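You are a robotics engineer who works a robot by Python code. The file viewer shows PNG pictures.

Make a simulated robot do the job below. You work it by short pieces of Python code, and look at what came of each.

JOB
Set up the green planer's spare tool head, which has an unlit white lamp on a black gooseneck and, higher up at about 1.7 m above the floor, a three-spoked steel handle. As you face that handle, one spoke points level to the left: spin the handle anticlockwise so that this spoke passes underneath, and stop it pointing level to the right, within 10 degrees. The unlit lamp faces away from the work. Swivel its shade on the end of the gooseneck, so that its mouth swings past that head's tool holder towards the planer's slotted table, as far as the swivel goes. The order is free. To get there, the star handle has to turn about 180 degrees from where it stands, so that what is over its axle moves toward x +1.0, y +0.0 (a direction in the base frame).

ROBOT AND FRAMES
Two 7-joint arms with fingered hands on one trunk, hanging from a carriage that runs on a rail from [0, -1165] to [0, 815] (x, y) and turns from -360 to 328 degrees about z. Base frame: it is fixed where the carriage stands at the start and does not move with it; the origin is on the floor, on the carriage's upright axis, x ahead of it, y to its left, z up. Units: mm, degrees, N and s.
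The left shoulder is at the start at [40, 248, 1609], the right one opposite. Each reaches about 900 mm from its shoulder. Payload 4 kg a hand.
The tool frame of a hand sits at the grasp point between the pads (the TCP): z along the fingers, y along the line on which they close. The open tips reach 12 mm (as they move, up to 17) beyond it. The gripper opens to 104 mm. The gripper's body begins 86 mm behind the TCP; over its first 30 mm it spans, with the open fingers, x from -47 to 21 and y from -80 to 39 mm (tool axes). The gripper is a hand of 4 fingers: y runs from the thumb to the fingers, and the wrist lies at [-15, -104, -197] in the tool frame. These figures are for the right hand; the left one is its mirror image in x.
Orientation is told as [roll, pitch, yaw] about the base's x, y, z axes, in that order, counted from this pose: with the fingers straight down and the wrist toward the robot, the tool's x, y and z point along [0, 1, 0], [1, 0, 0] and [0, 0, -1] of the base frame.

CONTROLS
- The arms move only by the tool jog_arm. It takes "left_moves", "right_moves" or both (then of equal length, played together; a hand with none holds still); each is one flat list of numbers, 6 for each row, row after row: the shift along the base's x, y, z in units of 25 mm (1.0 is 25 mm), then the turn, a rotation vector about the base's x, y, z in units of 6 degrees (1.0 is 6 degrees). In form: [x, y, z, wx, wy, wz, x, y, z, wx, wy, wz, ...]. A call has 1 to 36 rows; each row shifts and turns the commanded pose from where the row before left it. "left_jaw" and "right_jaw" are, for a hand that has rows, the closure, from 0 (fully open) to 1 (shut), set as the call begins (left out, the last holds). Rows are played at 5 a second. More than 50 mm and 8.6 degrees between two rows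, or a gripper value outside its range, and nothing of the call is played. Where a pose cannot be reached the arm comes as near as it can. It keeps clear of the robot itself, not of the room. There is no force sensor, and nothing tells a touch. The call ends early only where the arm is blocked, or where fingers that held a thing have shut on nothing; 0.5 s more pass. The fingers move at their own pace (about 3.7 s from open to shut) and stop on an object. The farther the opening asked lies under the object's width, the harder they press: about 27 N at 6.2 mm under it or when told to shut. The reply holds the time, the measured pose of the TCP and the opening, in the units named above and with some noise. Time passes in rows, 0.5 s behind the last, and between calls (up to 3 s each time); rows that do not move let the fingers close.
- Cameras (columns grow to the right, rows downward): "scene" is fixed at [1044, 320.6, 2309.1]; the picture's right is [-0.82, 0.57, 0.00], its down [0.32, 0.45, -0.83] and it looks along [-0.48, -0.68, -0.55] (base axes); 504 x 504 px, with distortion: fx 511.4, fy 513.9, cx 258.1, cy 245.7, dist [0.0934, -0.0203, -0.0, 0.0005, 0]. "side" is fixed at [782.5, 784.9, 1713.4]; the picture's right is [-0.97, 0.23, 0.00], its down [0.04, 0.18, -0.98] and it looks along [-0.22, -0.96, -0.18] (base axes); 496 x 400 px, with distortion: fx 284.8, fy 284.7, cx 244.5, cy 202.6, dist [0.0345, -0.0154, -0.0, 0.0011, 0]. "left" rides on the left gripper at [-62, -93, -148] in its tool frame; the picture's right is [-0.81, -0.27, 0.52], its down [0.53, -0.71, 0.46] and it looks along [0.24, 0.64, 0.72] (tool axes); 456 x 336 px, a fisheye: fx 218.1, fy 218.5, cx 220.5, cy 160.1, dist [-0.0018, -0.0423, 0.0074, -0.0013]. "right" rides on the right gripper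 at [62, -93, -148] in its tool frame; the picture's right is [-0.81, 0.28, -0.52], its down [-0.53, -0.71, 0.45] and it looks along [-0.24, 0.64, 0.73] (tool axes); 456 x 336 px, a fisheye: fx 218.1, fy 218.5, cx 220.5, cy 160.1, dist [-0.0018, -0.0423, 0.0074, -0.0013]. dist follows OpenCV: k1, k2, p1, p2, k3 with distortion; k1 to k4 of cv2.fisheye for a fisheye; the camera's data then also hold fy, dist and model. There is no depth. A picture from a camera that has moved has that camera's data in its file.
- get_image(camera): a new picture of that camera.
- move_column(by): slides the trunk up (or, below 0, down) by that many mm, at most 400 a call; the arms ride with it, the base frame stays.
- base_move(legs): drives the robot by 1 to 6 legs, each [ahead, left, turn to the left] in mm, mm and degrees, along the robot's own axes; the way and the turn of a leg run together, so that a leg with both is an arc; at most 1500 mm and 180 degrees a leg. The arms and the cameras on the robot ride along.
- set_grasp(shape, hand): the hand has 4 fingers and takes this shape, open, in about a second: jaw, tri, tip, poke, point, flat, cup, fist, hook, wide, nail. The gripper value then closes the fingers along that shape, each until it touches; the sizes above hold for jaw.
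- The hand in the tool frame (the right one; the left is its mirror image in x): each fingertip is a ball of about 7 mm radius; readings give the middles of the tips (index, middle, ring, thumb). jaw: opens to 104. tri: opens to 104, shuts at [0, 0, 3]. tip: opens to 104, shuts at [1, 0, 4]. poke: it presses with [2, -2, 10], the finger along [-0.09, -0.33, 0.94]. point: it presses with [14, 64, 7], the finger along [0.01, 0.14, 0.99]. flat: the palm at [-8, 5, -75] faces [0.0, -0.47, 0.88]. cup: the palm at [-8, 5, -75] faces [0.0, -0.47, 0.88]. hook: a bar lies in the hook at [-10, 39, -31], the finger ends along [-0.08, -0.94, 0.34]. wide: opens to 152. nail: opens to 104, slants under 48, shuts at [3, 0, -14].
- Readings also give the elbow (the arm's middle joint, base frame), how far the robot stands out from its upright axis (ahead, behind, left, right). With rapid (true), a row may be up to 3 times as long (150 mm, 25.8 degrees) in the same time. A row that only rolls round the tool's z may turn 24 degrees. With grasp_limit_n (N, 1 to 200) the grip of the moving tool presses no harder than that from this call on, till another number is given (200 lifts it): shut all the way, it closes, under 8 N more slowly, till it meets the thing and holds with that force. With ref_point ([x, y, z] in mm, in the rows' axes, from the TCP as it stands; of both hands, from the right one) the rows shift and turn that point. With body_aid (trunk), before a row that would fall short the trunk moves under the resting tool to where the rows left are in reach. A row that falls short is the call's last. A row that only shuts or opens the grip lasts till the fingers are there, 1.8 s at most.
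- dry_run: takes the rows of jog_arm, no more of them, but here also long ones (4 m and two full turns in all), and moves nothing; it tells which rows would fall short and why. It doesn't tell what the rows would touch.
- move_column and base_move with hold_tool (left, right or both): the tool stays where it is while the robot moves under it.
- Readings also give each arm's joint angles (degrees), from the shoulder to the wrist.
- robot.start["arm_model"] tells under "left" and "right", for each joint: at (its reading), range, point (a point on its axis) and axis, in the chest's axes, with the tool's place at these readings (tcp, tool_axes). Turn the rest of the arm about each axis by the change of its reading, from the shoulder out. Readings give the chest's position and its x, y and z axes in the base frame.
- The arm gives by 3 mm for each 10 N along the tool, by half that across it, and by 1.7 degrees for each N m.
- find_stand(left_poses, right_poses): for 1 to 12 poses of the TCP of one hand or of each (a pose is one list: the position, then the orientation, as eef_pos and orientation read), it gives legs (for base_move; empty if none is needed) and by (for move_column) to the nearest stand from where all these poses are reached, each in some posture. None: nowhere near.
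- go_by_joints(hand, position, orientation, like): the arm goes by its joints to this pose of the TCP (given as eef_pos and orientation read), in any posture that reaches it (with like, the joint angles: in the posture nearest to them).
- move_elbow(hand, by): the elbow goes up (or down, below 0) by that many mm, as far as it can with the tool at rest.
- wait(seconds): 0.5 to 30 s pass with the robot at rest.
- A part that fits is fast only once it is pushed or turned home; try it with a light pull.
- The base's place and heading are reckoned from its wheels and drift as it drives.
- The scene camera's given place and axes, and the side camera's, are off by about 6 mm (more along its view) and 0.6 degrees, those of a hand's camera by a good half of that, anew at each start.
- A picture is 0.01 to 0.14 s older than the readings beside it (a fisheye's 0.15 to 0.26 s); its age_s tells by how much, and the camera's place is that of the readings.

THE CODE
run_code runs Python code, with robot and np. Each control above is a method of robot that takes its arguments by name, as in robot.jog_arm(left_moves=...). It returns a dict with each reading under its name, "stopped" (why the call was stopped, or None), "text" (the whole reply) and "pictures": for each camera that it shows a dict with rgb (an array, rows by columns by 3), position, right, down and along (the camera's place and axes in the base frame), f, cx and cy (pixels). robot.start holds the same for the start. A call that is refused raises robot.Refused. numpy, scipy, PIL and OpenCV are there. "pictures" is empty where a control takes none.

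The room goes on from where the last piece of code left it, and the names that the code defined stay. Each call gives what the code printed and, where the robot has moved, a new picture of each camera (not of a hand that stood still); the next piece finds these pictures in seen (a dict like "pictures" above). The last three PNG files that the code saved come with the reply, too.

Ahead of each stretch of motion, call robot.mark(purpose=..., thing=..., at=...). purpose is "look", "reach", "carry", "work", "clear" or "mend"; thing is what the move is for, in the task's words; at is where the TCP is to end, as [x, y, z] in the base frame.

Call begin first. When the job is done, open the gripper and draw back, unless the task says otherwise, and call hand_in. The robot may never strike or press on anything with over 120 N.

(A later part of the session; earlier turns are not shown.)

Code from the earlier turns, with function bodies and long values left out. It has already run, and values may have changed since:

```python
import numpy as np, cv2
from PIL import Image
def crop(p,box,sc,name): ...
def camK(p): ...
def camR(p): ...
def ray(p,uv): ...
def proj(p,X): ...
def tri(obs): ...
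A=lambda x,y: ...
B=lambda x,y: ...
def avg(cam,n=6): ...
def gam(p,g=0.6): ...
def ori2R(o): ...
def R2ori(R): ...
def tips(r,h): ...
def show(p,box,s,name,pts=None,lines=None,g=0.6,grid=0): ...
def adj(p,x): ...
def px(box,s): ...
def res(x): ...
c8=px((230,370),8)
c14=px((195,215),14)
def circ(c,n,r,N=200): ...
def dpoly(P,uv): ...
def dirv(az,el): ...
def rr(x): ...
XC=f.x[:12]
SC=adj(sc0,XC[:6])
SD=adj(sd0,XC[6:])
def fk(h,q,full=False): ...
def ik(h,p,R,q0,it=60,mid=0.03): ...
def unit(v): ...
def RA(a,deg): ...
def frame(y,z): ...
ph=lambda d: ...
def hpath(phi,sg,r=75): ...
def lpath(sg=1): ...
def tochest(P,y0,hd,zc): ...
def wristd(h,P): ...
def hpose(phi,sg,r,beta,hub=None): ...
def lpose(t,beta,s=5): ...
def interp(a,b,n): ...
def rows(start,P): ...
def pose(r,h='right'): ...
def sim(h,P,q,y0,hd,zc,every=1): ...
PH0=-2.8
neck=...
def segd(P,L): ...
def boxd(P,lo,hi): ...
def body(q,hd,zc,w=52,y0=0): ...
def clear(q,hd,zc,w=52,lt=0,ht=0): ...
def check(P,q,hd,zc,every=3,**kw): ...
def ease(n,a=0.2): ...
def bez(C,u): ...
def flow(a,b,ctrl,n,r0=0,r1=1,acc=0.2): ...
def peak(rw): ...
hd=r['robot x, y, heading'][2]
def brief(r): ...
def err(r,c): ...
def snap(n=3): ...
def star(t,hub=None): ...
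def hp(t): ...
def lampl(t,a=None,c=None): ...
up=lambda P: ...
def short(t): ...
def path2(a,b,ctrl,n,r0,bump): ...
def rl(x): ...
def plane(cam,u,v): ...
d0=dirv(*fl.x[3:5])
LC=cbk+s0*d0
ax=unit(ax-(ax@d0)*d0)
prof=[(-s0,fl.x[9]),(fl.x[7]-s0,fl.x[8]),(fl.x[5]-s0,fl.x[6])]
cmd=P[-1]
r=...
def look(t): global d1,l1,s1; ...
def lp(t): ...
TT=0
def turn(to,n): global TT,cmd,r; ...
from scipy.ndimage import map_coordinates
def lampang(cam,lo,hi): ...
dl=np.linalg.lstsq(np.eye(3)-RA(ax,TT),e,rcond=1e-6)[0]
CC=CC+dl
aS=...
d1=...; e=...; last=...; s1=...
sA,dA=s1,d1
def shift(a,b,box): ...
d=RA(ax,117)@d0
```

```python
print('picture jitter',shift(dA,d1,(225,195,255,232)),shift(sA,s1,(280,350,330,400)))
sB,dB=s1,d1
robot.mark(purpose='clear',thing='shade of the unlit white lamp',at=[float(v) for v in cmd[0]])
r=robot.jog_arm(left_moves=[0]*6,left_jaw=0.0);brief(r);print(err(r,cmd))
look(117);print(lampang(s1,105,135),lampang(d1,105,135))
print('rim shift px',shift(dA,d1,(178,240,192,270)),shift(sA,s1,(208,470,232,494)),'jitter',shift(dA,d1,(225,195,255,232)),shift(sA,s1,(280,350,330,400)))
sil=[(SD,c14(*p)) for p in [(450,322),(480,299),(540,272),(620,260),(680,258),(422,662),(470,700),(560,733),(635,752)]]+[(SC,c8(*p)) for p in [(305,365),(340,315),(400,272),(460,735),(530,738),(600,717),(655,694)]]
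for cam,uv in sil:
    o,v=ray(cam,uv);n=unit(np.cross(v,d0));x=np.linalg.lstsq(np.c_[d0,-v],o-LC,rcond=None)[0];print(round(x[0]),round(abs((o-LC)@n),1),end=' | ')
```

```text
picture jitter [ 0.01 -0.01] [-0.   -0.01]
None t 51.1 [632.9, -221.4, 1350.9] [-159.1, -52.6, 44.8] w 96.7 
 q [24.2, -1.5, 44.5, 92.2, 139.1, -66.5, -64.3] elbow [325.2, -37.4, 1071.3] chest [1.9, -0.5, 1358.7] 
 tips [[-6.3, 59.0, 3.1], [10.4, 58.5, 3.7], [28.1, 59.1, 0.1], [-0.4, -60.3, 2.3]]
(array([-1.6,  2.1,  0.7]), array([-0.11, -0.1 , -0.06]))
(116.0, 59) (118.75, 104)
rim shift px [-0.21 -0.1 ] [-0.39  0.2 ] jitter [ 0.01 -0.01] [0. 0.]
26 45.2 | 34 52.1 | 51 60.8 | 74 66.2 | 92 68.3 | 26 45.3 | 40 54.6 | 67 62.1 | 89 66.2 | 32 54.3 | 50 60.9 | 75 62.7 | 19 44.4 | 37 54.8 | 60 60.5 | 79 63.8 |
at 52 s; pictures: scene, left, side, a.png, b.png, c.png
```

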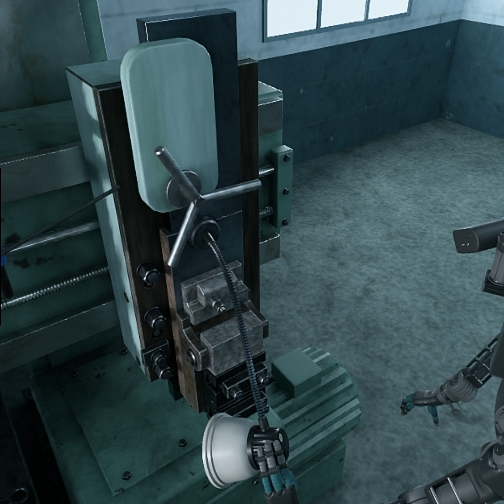

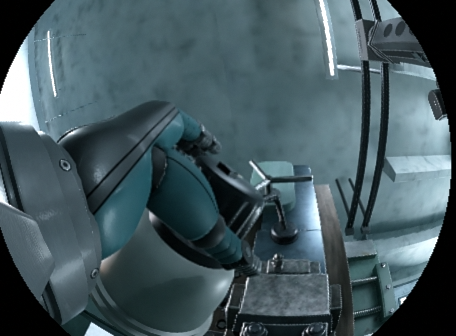

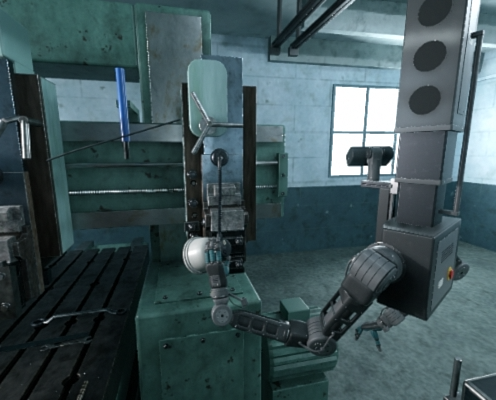

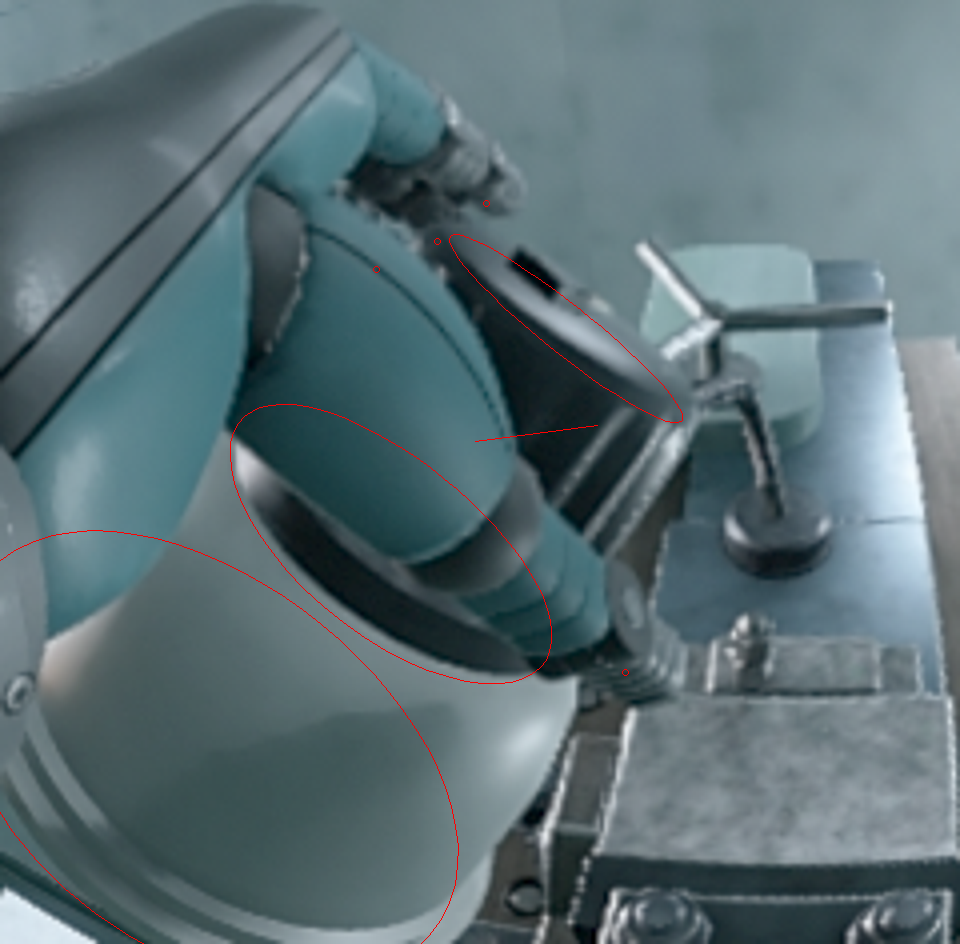

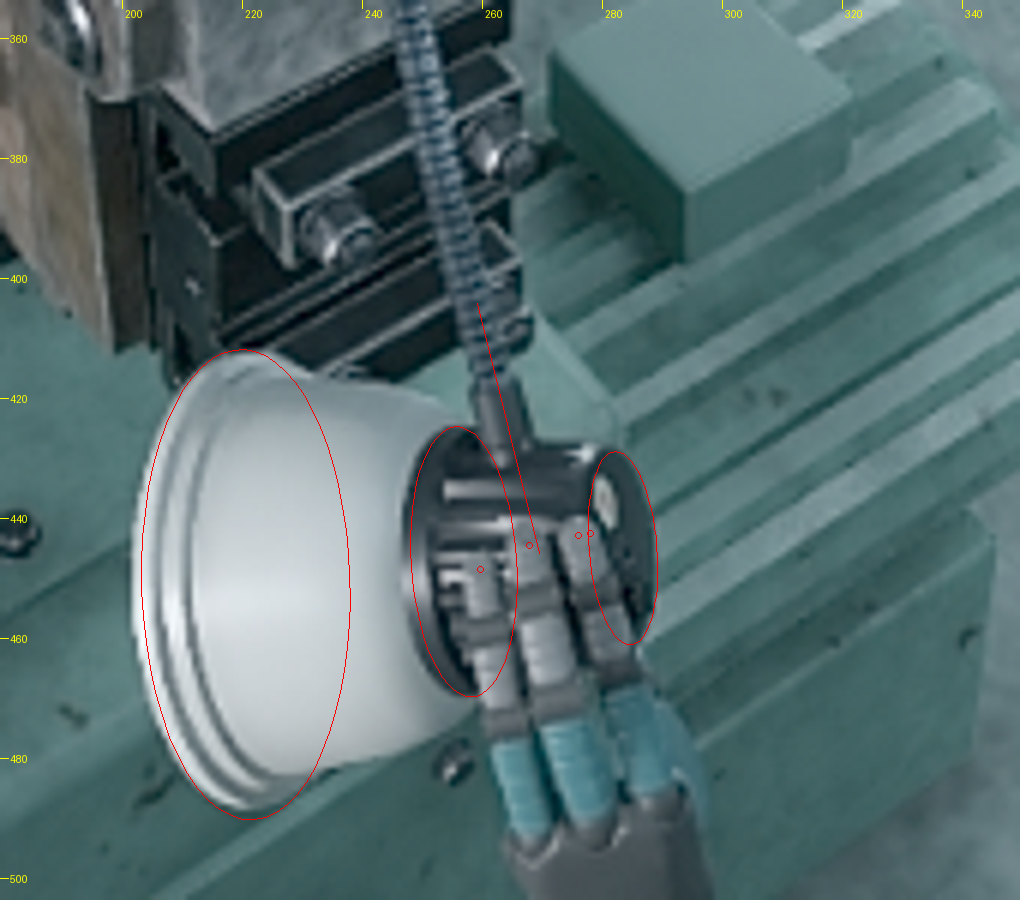

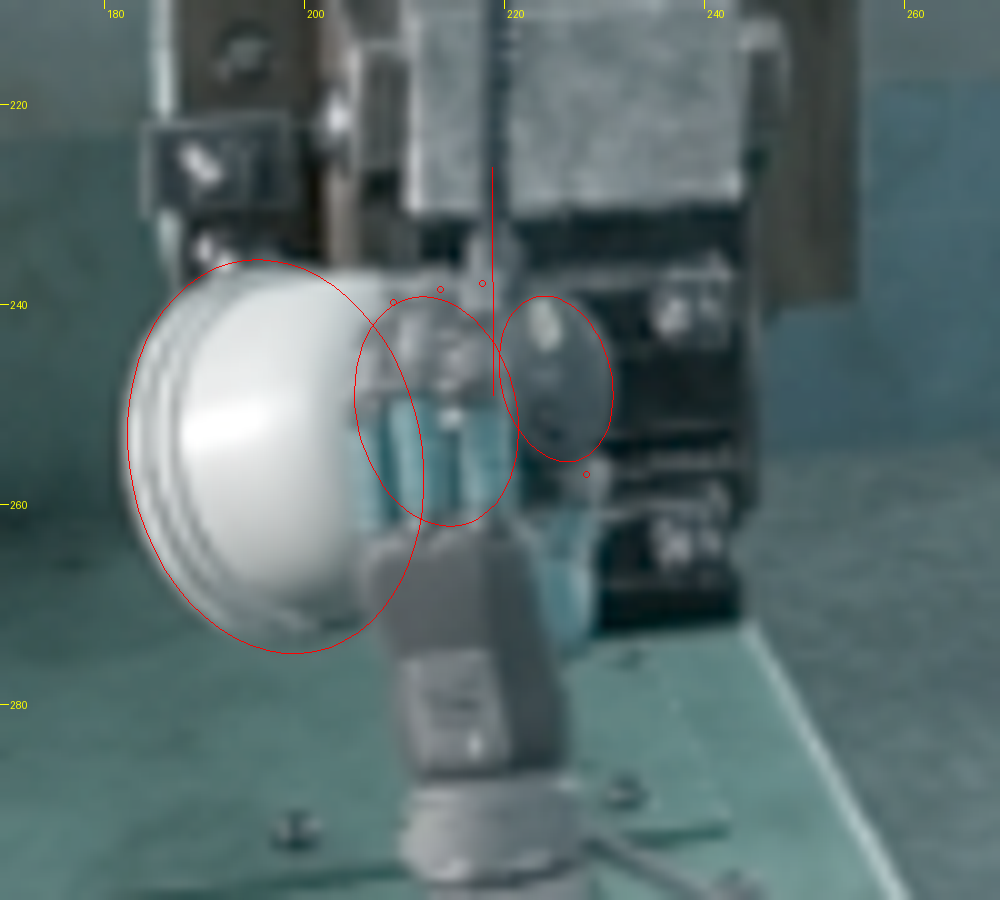

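```python
cmd=pose(r,'left');sC,dC=s1,d1
TH=np.array([0,-59.7,2.3]);TL=118
def lframe(t): d=RA(ax,t)@d0;return np.c_[d,np.cross(ax,d),ax]
def thumbpose(t,gap,s=72,ang=33,beta=-14,tw=12):
    rad=63.8+7+gap;tip=LC+lframe(t)@[s,-rad*np.cos(np.radians(ang)),-rad*np.sin(np.radians(ang))]
    return tip,lframe(t+tw)@RA([1,0,0],beta)
totcp=lambda P:[(p-R@TH,R) for p,R in P]
outline=np.array([[-33,0],[-33,31],[-28,34],[18,40],[20,44],[27,45],[35,53],[50,60],[70,63.5],[95,68],[100,74],[116,78],[116,0.]])
def lampclear(pz,t):
    Hs=[([x,59,3],7.5) for x in(-6,11,28)]+[([x,60,-25],10) for x in(-12,11,34)]+[([x,42,-55],12) for x in(-12,11,36)]+[([0,-40,-65],18),([10,15,-85],26),([-62,-93,-148],25),([0,-54,-25],9),(TH,7)]
    P=np.array([pz[0]+pz[1]@np.array(p,float) for p,_ in Hs]);L=(P-LC)@lframe(t);Q=np.c_[L[:,0],np.hypot(L[:,1],L[:,2])]
    c=np.array([-cv2.pointPolygonTest(outline.astype(np.float32),(float(a),float(b)),True) for a,b in Q])-[x for _,x in Hs]
    return dict(fing=round(c[:9].min()),body=round(c[9:12].min()),link=round(c[12]),thumb=round(c[13],1),neck=round(segd(P,neck).min()))
tip0=(cmd[0]+cmd[1]@TH,cmd[1]);print(((tip0[0]-LC)@lframe(TL)).round(0))
F=lframe(TL)
PP1=totcp(flow(tip0,thumbpose(TL,1),[LC+F@[8,-66,-52],LC+F@[66,-76,-50]],11,r1=0.7,acc=0.3))
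print(peak(rows(cmd,PP1)))
for p in [cmd]+PP1: print(p[0].round(0),lampclear(p,TL))
PX=totcp([thumbpose(t,0) for t in range(125,186,10)])
q=check(PP1+PX,r['left_joint angles'],hd,1359,every=3,w=104,lt=118,ht=181)
print(robot.dry_run(left_moves=rows(cmd,PP1+PX))['text'])
```

```text
[  5. -56. -20.]
(11, np.float64(16.487477503981328), np.float64(6.771720001641409))
[ 633. -221. 1351.] {'fing': 13, 'body': 22, 'link': 13, 'thumb': np.float64(14.2), 'neck': 58}
[ 633. -220. 1349.] {'fing': 11, 'body': 24, 'link': 15, 'thumb': np.float64(15.2), 'neck': 59}
[ 635. -217. 1342.] {'fing': 8, 'body': 31, 'link': 20, 'thumb': np.float64(17.2), 'neck': 63}
[ 638. -214. 1330.] {'fing': 7, 'body': 39, 'link': 26, 'thumb': np.float64(20.0), 'neck': 64}
[ 644. -213. 1314.] {'fing': 12, 'body': 45, 'link': 30, 'thumb': np.float64(20.8), 'neck': 69}
[ 650. -216. 1300.] {'fing': 13, 'body': 49, 'link': 31, 'thumb': np.float64(19.9), 'neck': 76}
[ 658. -219. 1287.] {'fing': 15, 'body': 52, 'link': 31, 'thumb': np.float64(17.6), 'neck': 86}
[ 665. -225. 1276.] {'fing': 21, 'body': 54, 'link': 32, 'thumb': np.float64(15.3), 'neck': 95}
[ 673. -232. 1273.] {'fing': 19, 'body': 51, 'link': 28, 'thumb': np.float64(11.8), 'neck': 99}
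[ 680. -237. 1273.] {'fing': 17, 'body': 45, 'link': 23, 'thumb': np.float64(6.8), 'neck': 101}
[ 684. -239. 1275.] {'fing': 17, 'body': 41, 'link': 19, 'thumb': np.float64(2.5), 'neck': 100}
[ 685. -239. 1276.] {'fing': 17, 'body': 39, 'link': 17, 'thumb': np.float64(0.8), 'neck': 99}
2 [ 638. -214. 1330.] [ 30. -11.  54.  90. 136. -72. -63.] 0.0 {'neck': 46, 'shade': 16, 'cap': 5, 'head': 148, 'star': 421}
5 [ 658. -219. 1287.] [ 41. -20.  67.  79. 140. -77. -67.] 0.0 {'neck': 69, 'shade': 11, 'cap': 26, 'head': 133, 'star': 470}
8 [ 680. -237. 1273.] [ 50. -20.  78.  70. 136. -81. -67.] 0.0 {'neck': 82, 'shade': 2, 'cap': 37, 'head': 114, 'star': 471}
11 [ 691. -235. 1280.] [ 56. -15.  83.  62. 132. -89. -72.] 0.0 {'neck': 80, 'shade': -4, 'cap': 39, 'head': 112, 'star': 463}
14 [ 707. -214. 1297.] [  61.    6.   84.   33.  131. -115.  -97.] 13.6 {'neck': 86, 'shade': -4, 'cap': 49, 'head': 130, 'star': 452}
17 [ 707. -188. 1314.] [  59.   22.   69.   19.  133. -115. -126.] 168.2 {'neck': 113, 'shade': 12, 'cap': 70, 'head': 163, 'star': 454}
left hand would fall short: row 16, 17, 18 (row 16: joint 5, 6 at its end (1 is at the shoulder); short by 6.0 mm and 5.0 degrees; the last pose is in reach with the trunk moved by -100.0 mm; with body_aid the robot looks for a place from which the rows are in reach)
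left fingertips at the last pose, as now bent (base frame): [[676.0, -142.0, 1330.0], [690.0, -136.0, 1336.0], [706.0, -128.0, 1338.0], [736.0, -241.0, 1301.0]]
at 54 s; pictures: scene, side
```

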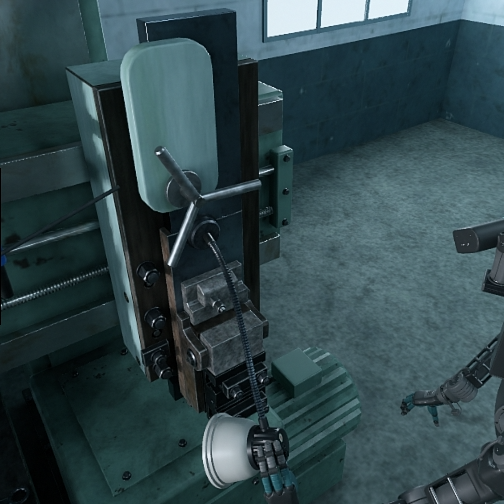

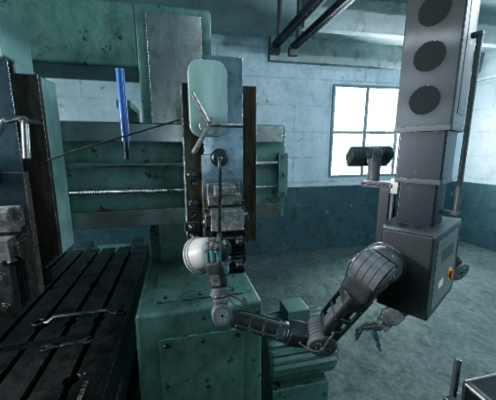

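```python
P=PP1+totcp([thumbpose(TL+k,0,tw=12-k) for k in(2,4,6)])
robot.mark(purpose='work',thing='shade of the unlit white lamp',at=[float(v) for v in P[-1][0]])
r=robot.jog_arm(left_moves=rows(cmd,P));cmd=P[-1];brief(r);e=err(r,cmd);print(e,'lamp frame',(e[0]@F).round(1))
look(118);print(lampang(s1,105,140),lampang(d1,105,140))
print('rim shift px',shift(dC,d1,(178,240,192,270)),shift(sC,s1,(208,404,232,425)))
```

```text
None t 57.9 [692.6, -240.3, 1276.3] [-162.6, -16.9, 49.5] w 101.5 
 q [35.3, -8.7, 48.3, 66.7, 164.6, -73.0, -81.3] elbow [315.7, -97.4, 1107.7] chest [-1.0, -0.4, 1358.3] 
 tips [[-6.3, 59.0, 3.1], [10.4, 58.5, 3.7], [28.1, 59.1, 0.1], [-5.2, -65.1, 0.2]]
(array([-2.8, -1.5, -2. ]), array([ 0.7 , -0.14, -1.08])) lamp frame [-0.1 -3.7 -0.5]
(116.0, 47) (118.5, 98)
rim shift px [-0.    0.17] [-0.07  0.06]
at 58 s; pictures: scene, left, side, a.png, b.png, c.png
```

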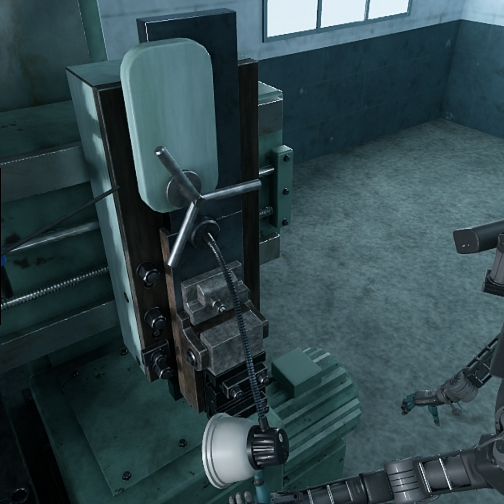

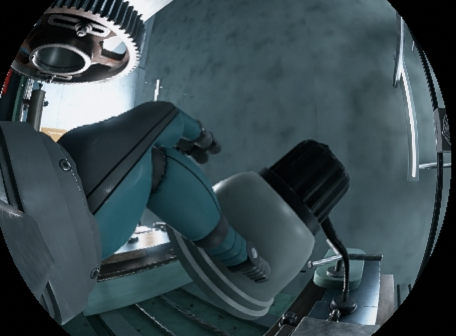

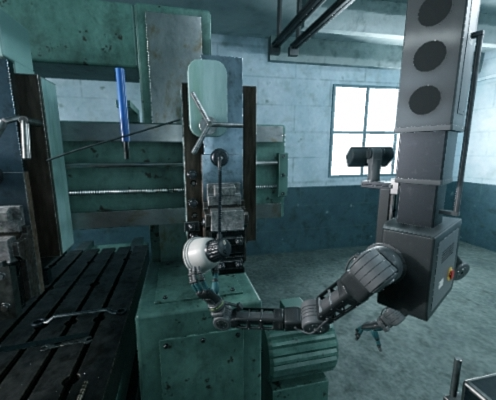

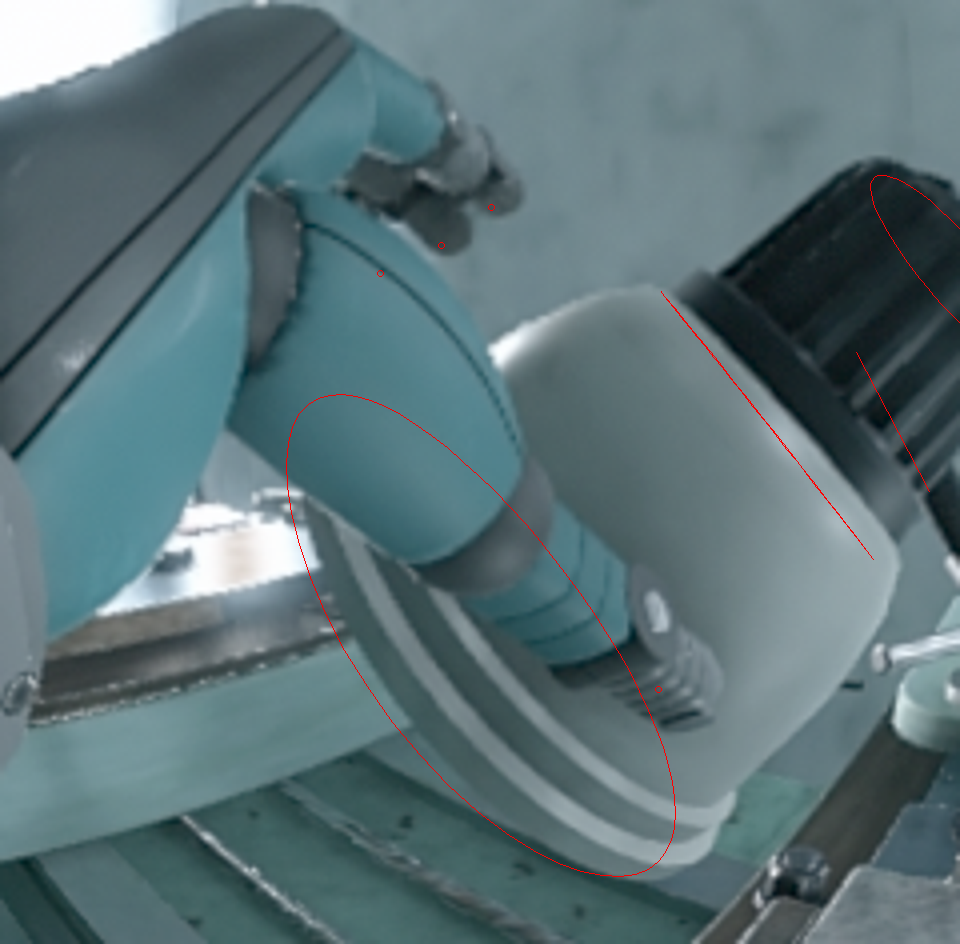

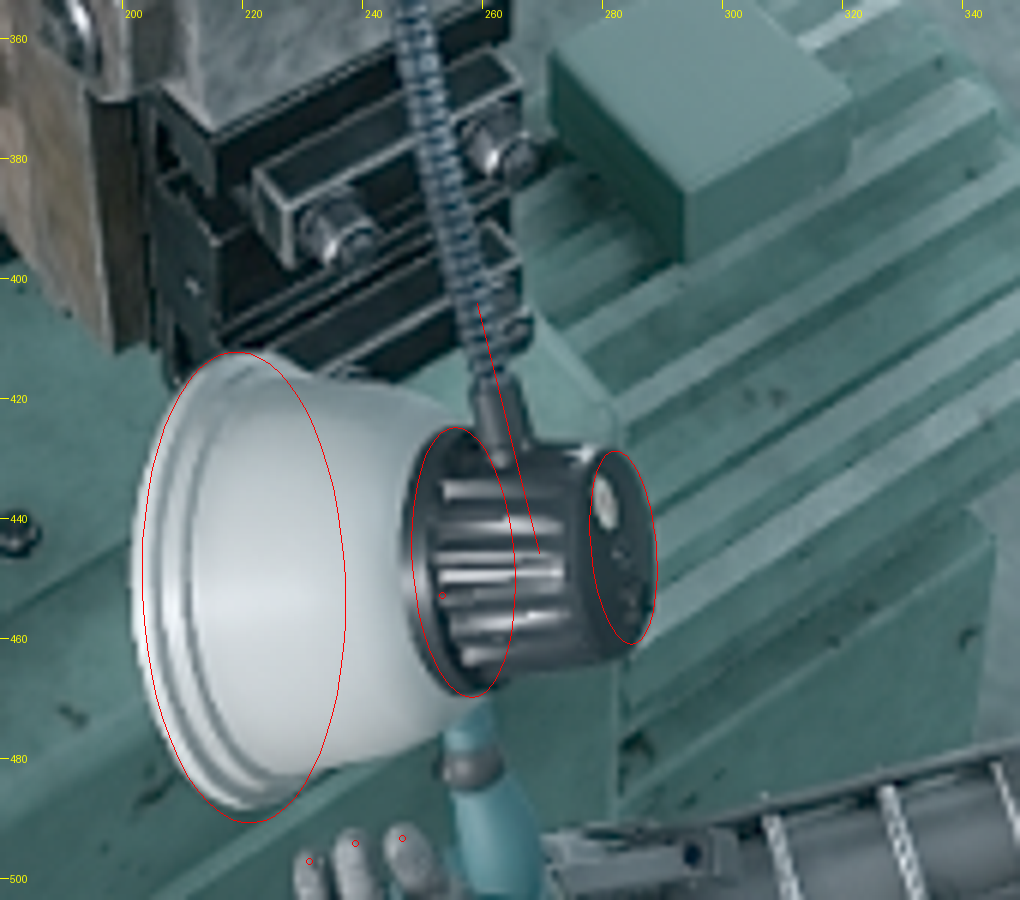

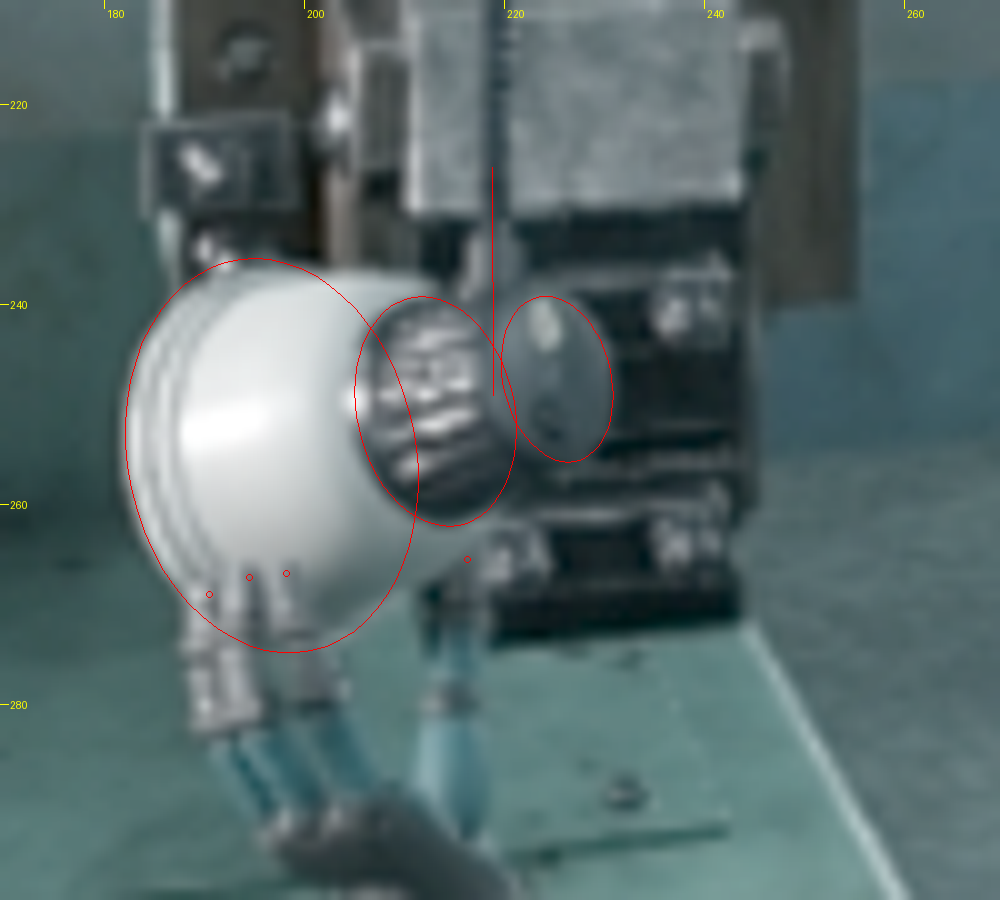

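```python
end=(np.array([610,-140,1170.]),cmd[1]@RA([1,0,0],15))
P=flow(cmd,end,[cmd[0]+F@[-4,-26,-40],cmd[0]+F@[-20,-30,-110]],12,r0=0.2,acc=0.3)
cl=[lampclear(p,118) for p in P]
for c in cl: print(c)
dr=robot.dry_run(left_moves=rows(cmd,P));print(dr['text'],peak(rows(cmd,P)))
if 'every row is in reach' in dr['text'] and min(c['fing'] for c in cl)>10:
    robot.mark(purpose='clear',thing='shade of the unlit white lamp',at=[float(v) for v in end[0]])
    r=robot.jog_arm(left_moves=rows(cmd,P),left_jaw=0.0);cmd=P[-1];brief(r);print(err(r,cmd))
    s1,d1,l1=snap()
    print(lampang(s1,105,140),lampang(d1,105,140),'rim shift px',shift(dC,d1,(178,240,192,262)),shift(sC,s1,(208,470,232,494)))
    show(s1,(110,110,350,504),3,'a.png',None,star(180-PH0)+lampl(118));show(d1,(150,70,290,300),5,'b.png',None,star(180-PH0)+lampl(118))
```

```text
{'fing': 21, 'body': 35, 'link': 13, 'thumb': np.float64(-4.8), 'neck': 100}
{'fing': 24, 'body': 43, 'link': 22, 'thumb': np.float64(3.3), 'neck': 106}
{'fing': 31, 'body': 58, 'link': 35, 'thumb': np.float64(16.7), 'neck': 115}
{'fing': 44, 'body': 78, 'link': 55, 'thumb': np.float64(36.6), 'neck': 129}
{'fing': 58, 'body': 101, 'link': 77, 'thumb': np.float64(58.2), 'neck': 143}
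{'fing': 75, 'body': 122, 'link': 99, 'thumb': np.float64(79.8), 'neck': 156}
{'fing': 90, 'body': 144, 'link': 121, 'thumb': np.float64(101.1), 'neck': 168}
{'fing': 103, 'body': 165, 'link': 142, 'thumb': np.float64(121.7), 'neck': 179}
{'fing': 115, 'body': 184, 'link': 160, 'thumb': np.float64(140.6), 'neck': 189}
{'fing': 123, 'body': 194, 'link': 173, 'thumb': np.float64(153.6), 'neck': 195}
{'fing': 128, 'body': 199, 'link': 180, 'thumb': np.float64(161.1), 'neck': 197}
{'fing': 130, 'body': 201, 'link': 182, 'thumb': np.float64(163.6), 'neck': 198}
every row is in reach
left fingertips at the last pose, as now bent (base frame): [[641.0, -103.0, 1205.0], [655.0, -113.0, 1201.0], [669.0, -120.0, 1193.0], [568.0, -178.0, 1139.0]] (12, np.float64(20.981128793461863), np.float64(2.2203947368421093))
None t 60.7 [610.7, -139.3, 1169.5] [-160.5, -30.3, 45.6] w 96.0 
 q [12.3, -9.4, 49.0, 77.6, 163.7, -83.5, -71.6] elbow [250.3, -0.5, 1049.5] chest [-0.3, 0.5, 1359.5] 
 tips [[-6.3, 59.0, 3.1], [10.4, 58.5, 3.7], [28.1, 59.1, 0.1], [-0.2, -59.2, 2.1]]
(array([ 0.7,  0.7, -0.5]), array([0.09, 0.44, 0.19]))
(130.5, 28) (125.75, 104) rim shift px [-1.29 -0.05] [-1.56  1.23]
at 62 s; pictures: scene, left, side, a.png, b.png
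```

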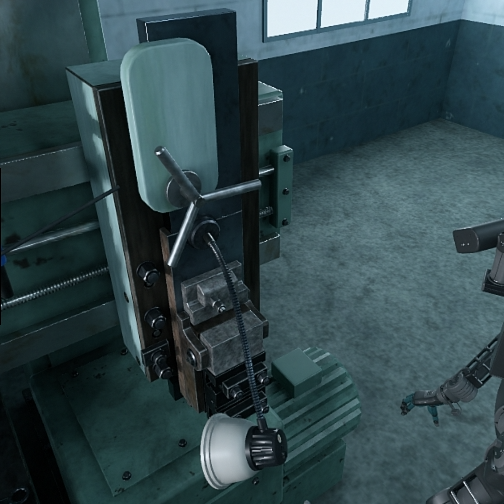

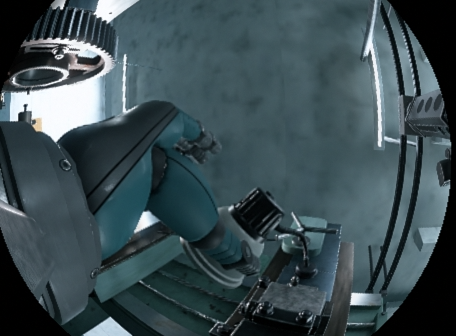

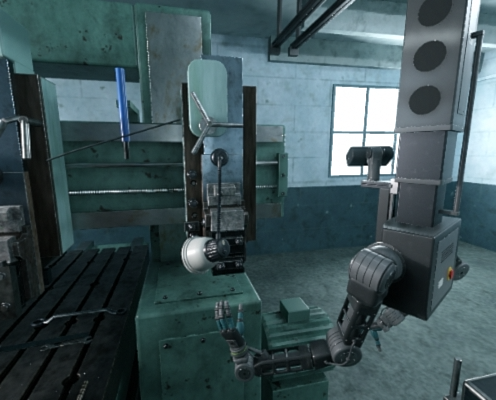

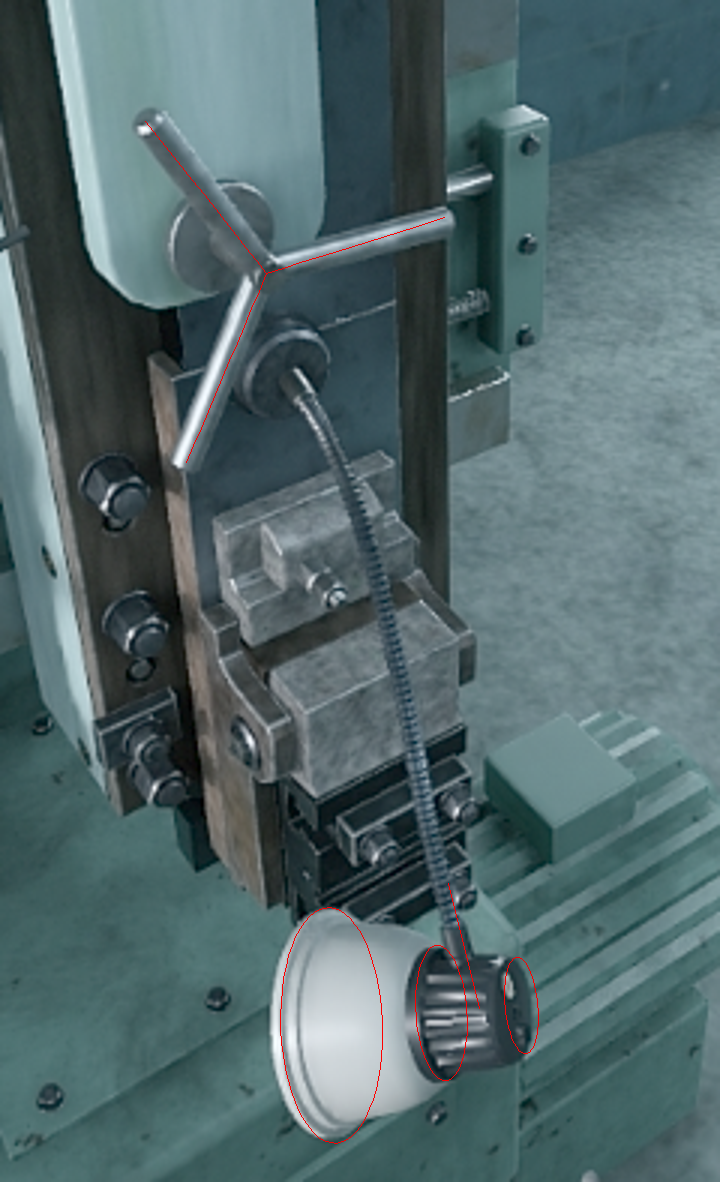

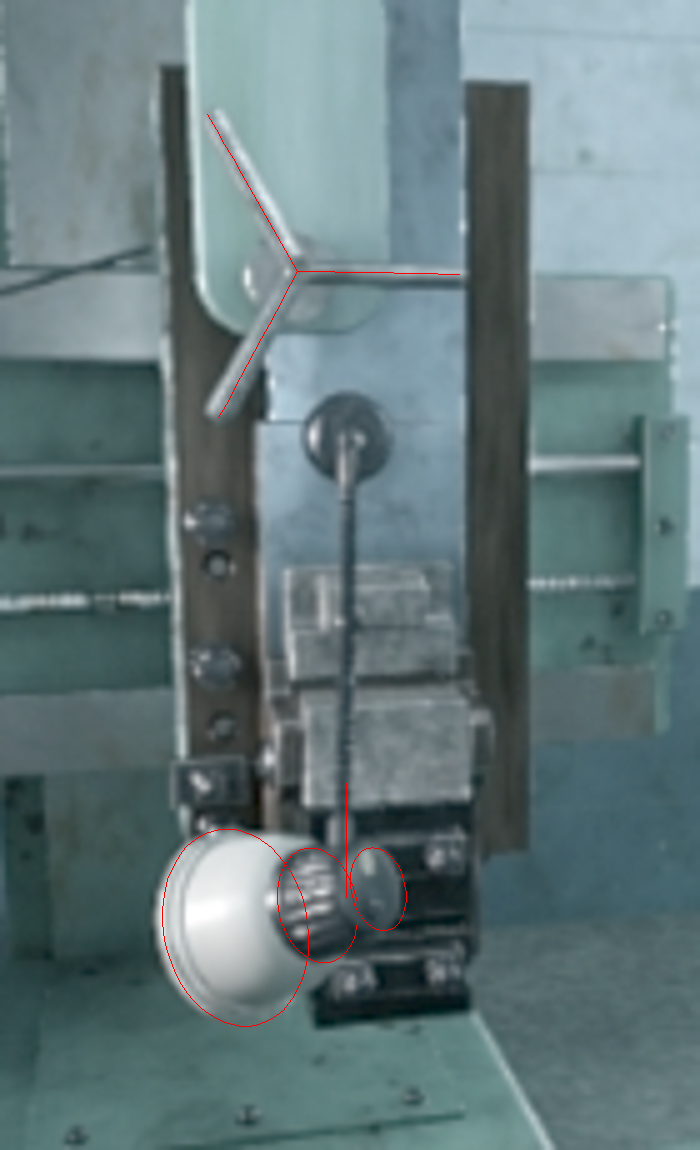

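```python
s1,d1,l1=snap(6)
for nm,box in dict(neck_top=(205,235,222,258),neck_mid=(228,290,246,320),neck_low=(250,385,266,410),collar=(256,412,272,430),back=(274,426,292,462),rimlow=(208,470,232,494),rimleft=(196,435,214,465),rimtop=(208,404,232,425)).items():
    try: print('scene',nm,shift(sC,s1,box),'from start',shift(SC,s1,box) if nm.startswith('neck') else '')
    except Exception as ex: print(nm,'fail')
for nm,box in dict(neck_top=(213,165,226,180),neck_mid=(213,190,226,205),neck_low=(213,214,226,229),collar=(213,230,226,240),back=(221,238,235,255),rim=(178,240,192,262)).items():
    try: print('side',nm,shift(dC,d1,box),'from start',shift(SD,d1,box) if nm.startswith('neck') else '')
    except Exception as ex: print(nm,'fail')
def pair(ps,box,s,name):
    ims=[show(p,box,s,'t.png',None,lampl(118),grid=20) for p in ps];o=Image.new('RGB',(sum(i.width for i in ims),ims[0].height))
    for k,i in enumerate(ims): o.paste(i,(k*i.width,0))
    o.save(name)
pair([sC,s1],(195,380,300,500),7,'a.png');pair([SD,dC,d1],(175,140,245,280),7,'b.png');show(l1,(150,130,350,320),5,'c.png',None,lampl(118))
```

```text
scene neck_top [0.09 0.07] from start [0.25 0.26]
scene neck_mid [-0.24  0.09] from start [-0.36  0.13]
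scene neck_low [-0.72  0.19] from start [-1.02  0.25]
scene collar [-1.49  0.53] from start 
scene back [-1.74  0.94] from start 
scene rimlow [-1.58  1.23] from start 
scene rimleft [-1.67  1.22] from start 
scene rimtop [-1.65  0.34] from start 
side neck_top [-0.25  0.38] from start [-0.34  0.36]
side neck_mid [-0.1  -0.03] from start [-0.56  0.02]
side neck_low [-0.73 -0.57] from start [-0.88 -0.54]
side collar [-0.56  0.19] from start 
side back [-1.18 -0.03] from start 
side rim [-1.29 -0.07] from start
at 66 s; pictures: t.png, b.png, c.png
```

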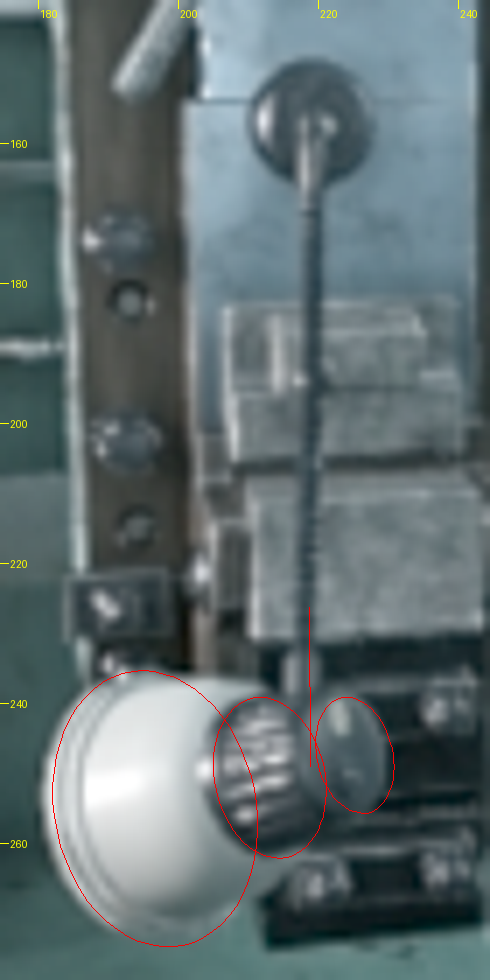

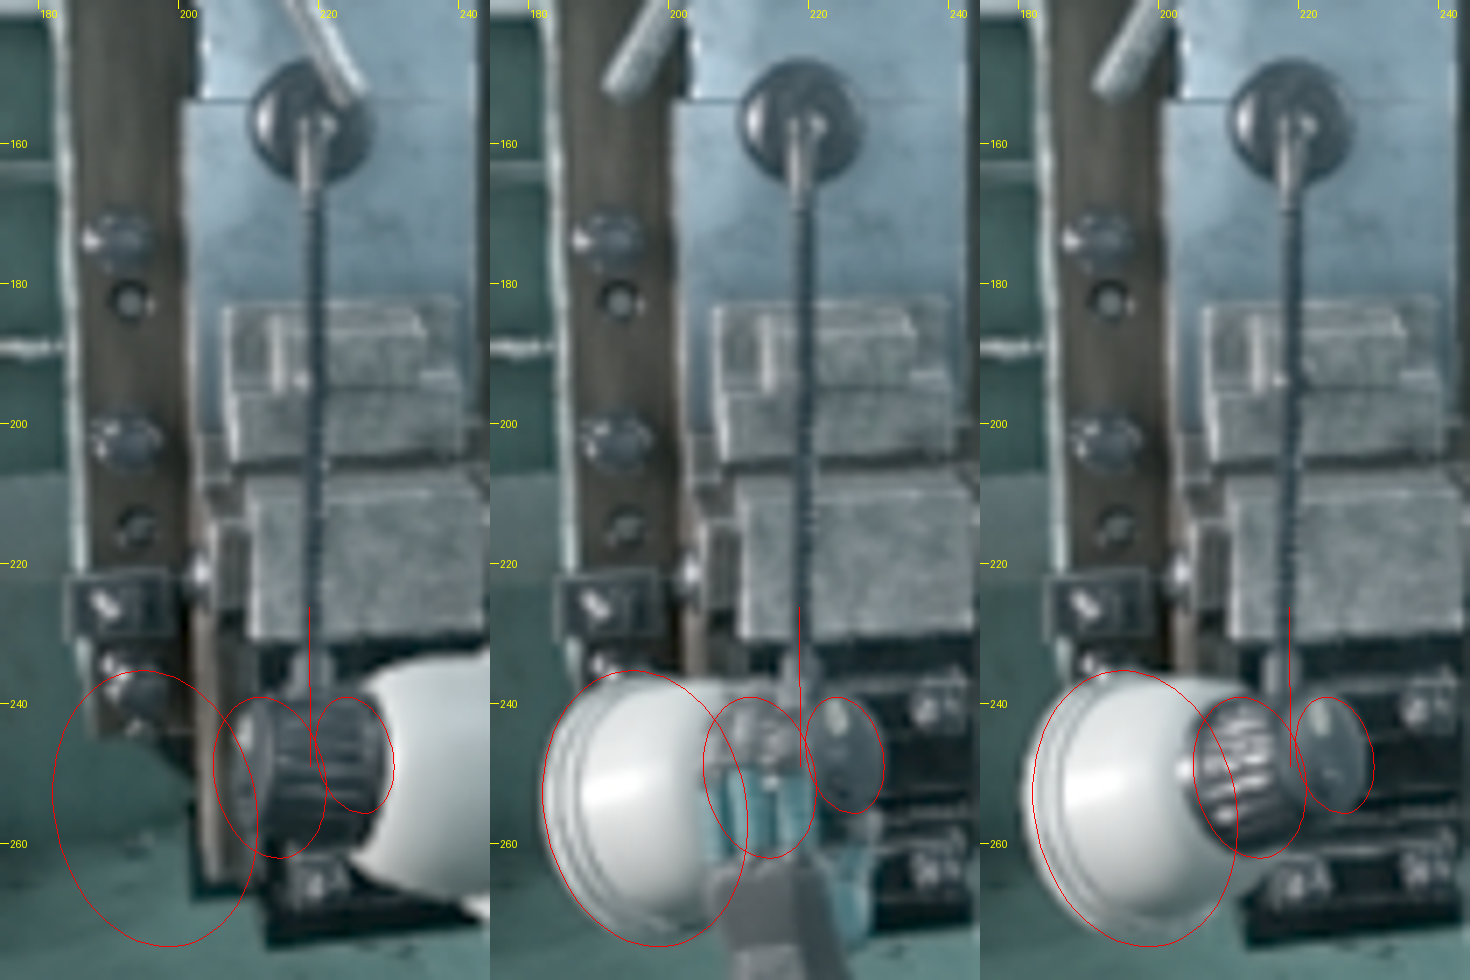

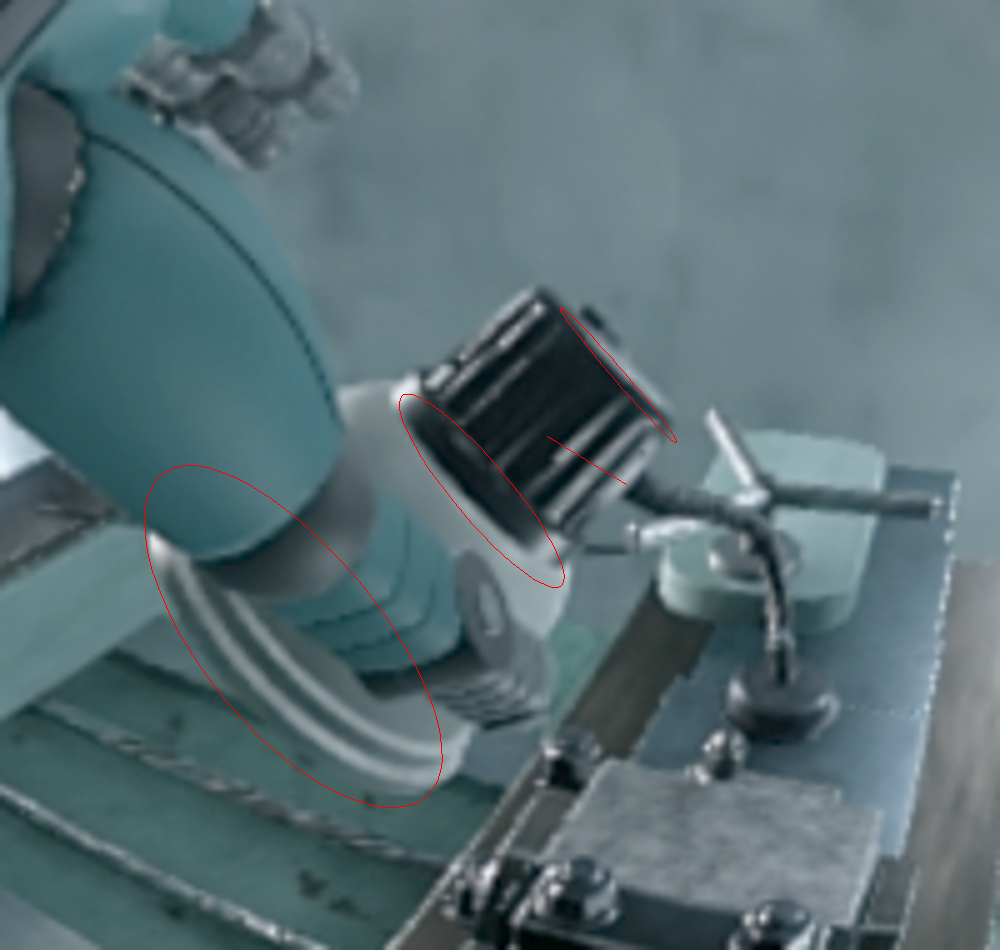

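Request:
hand_in()

```text
Handed in.
```

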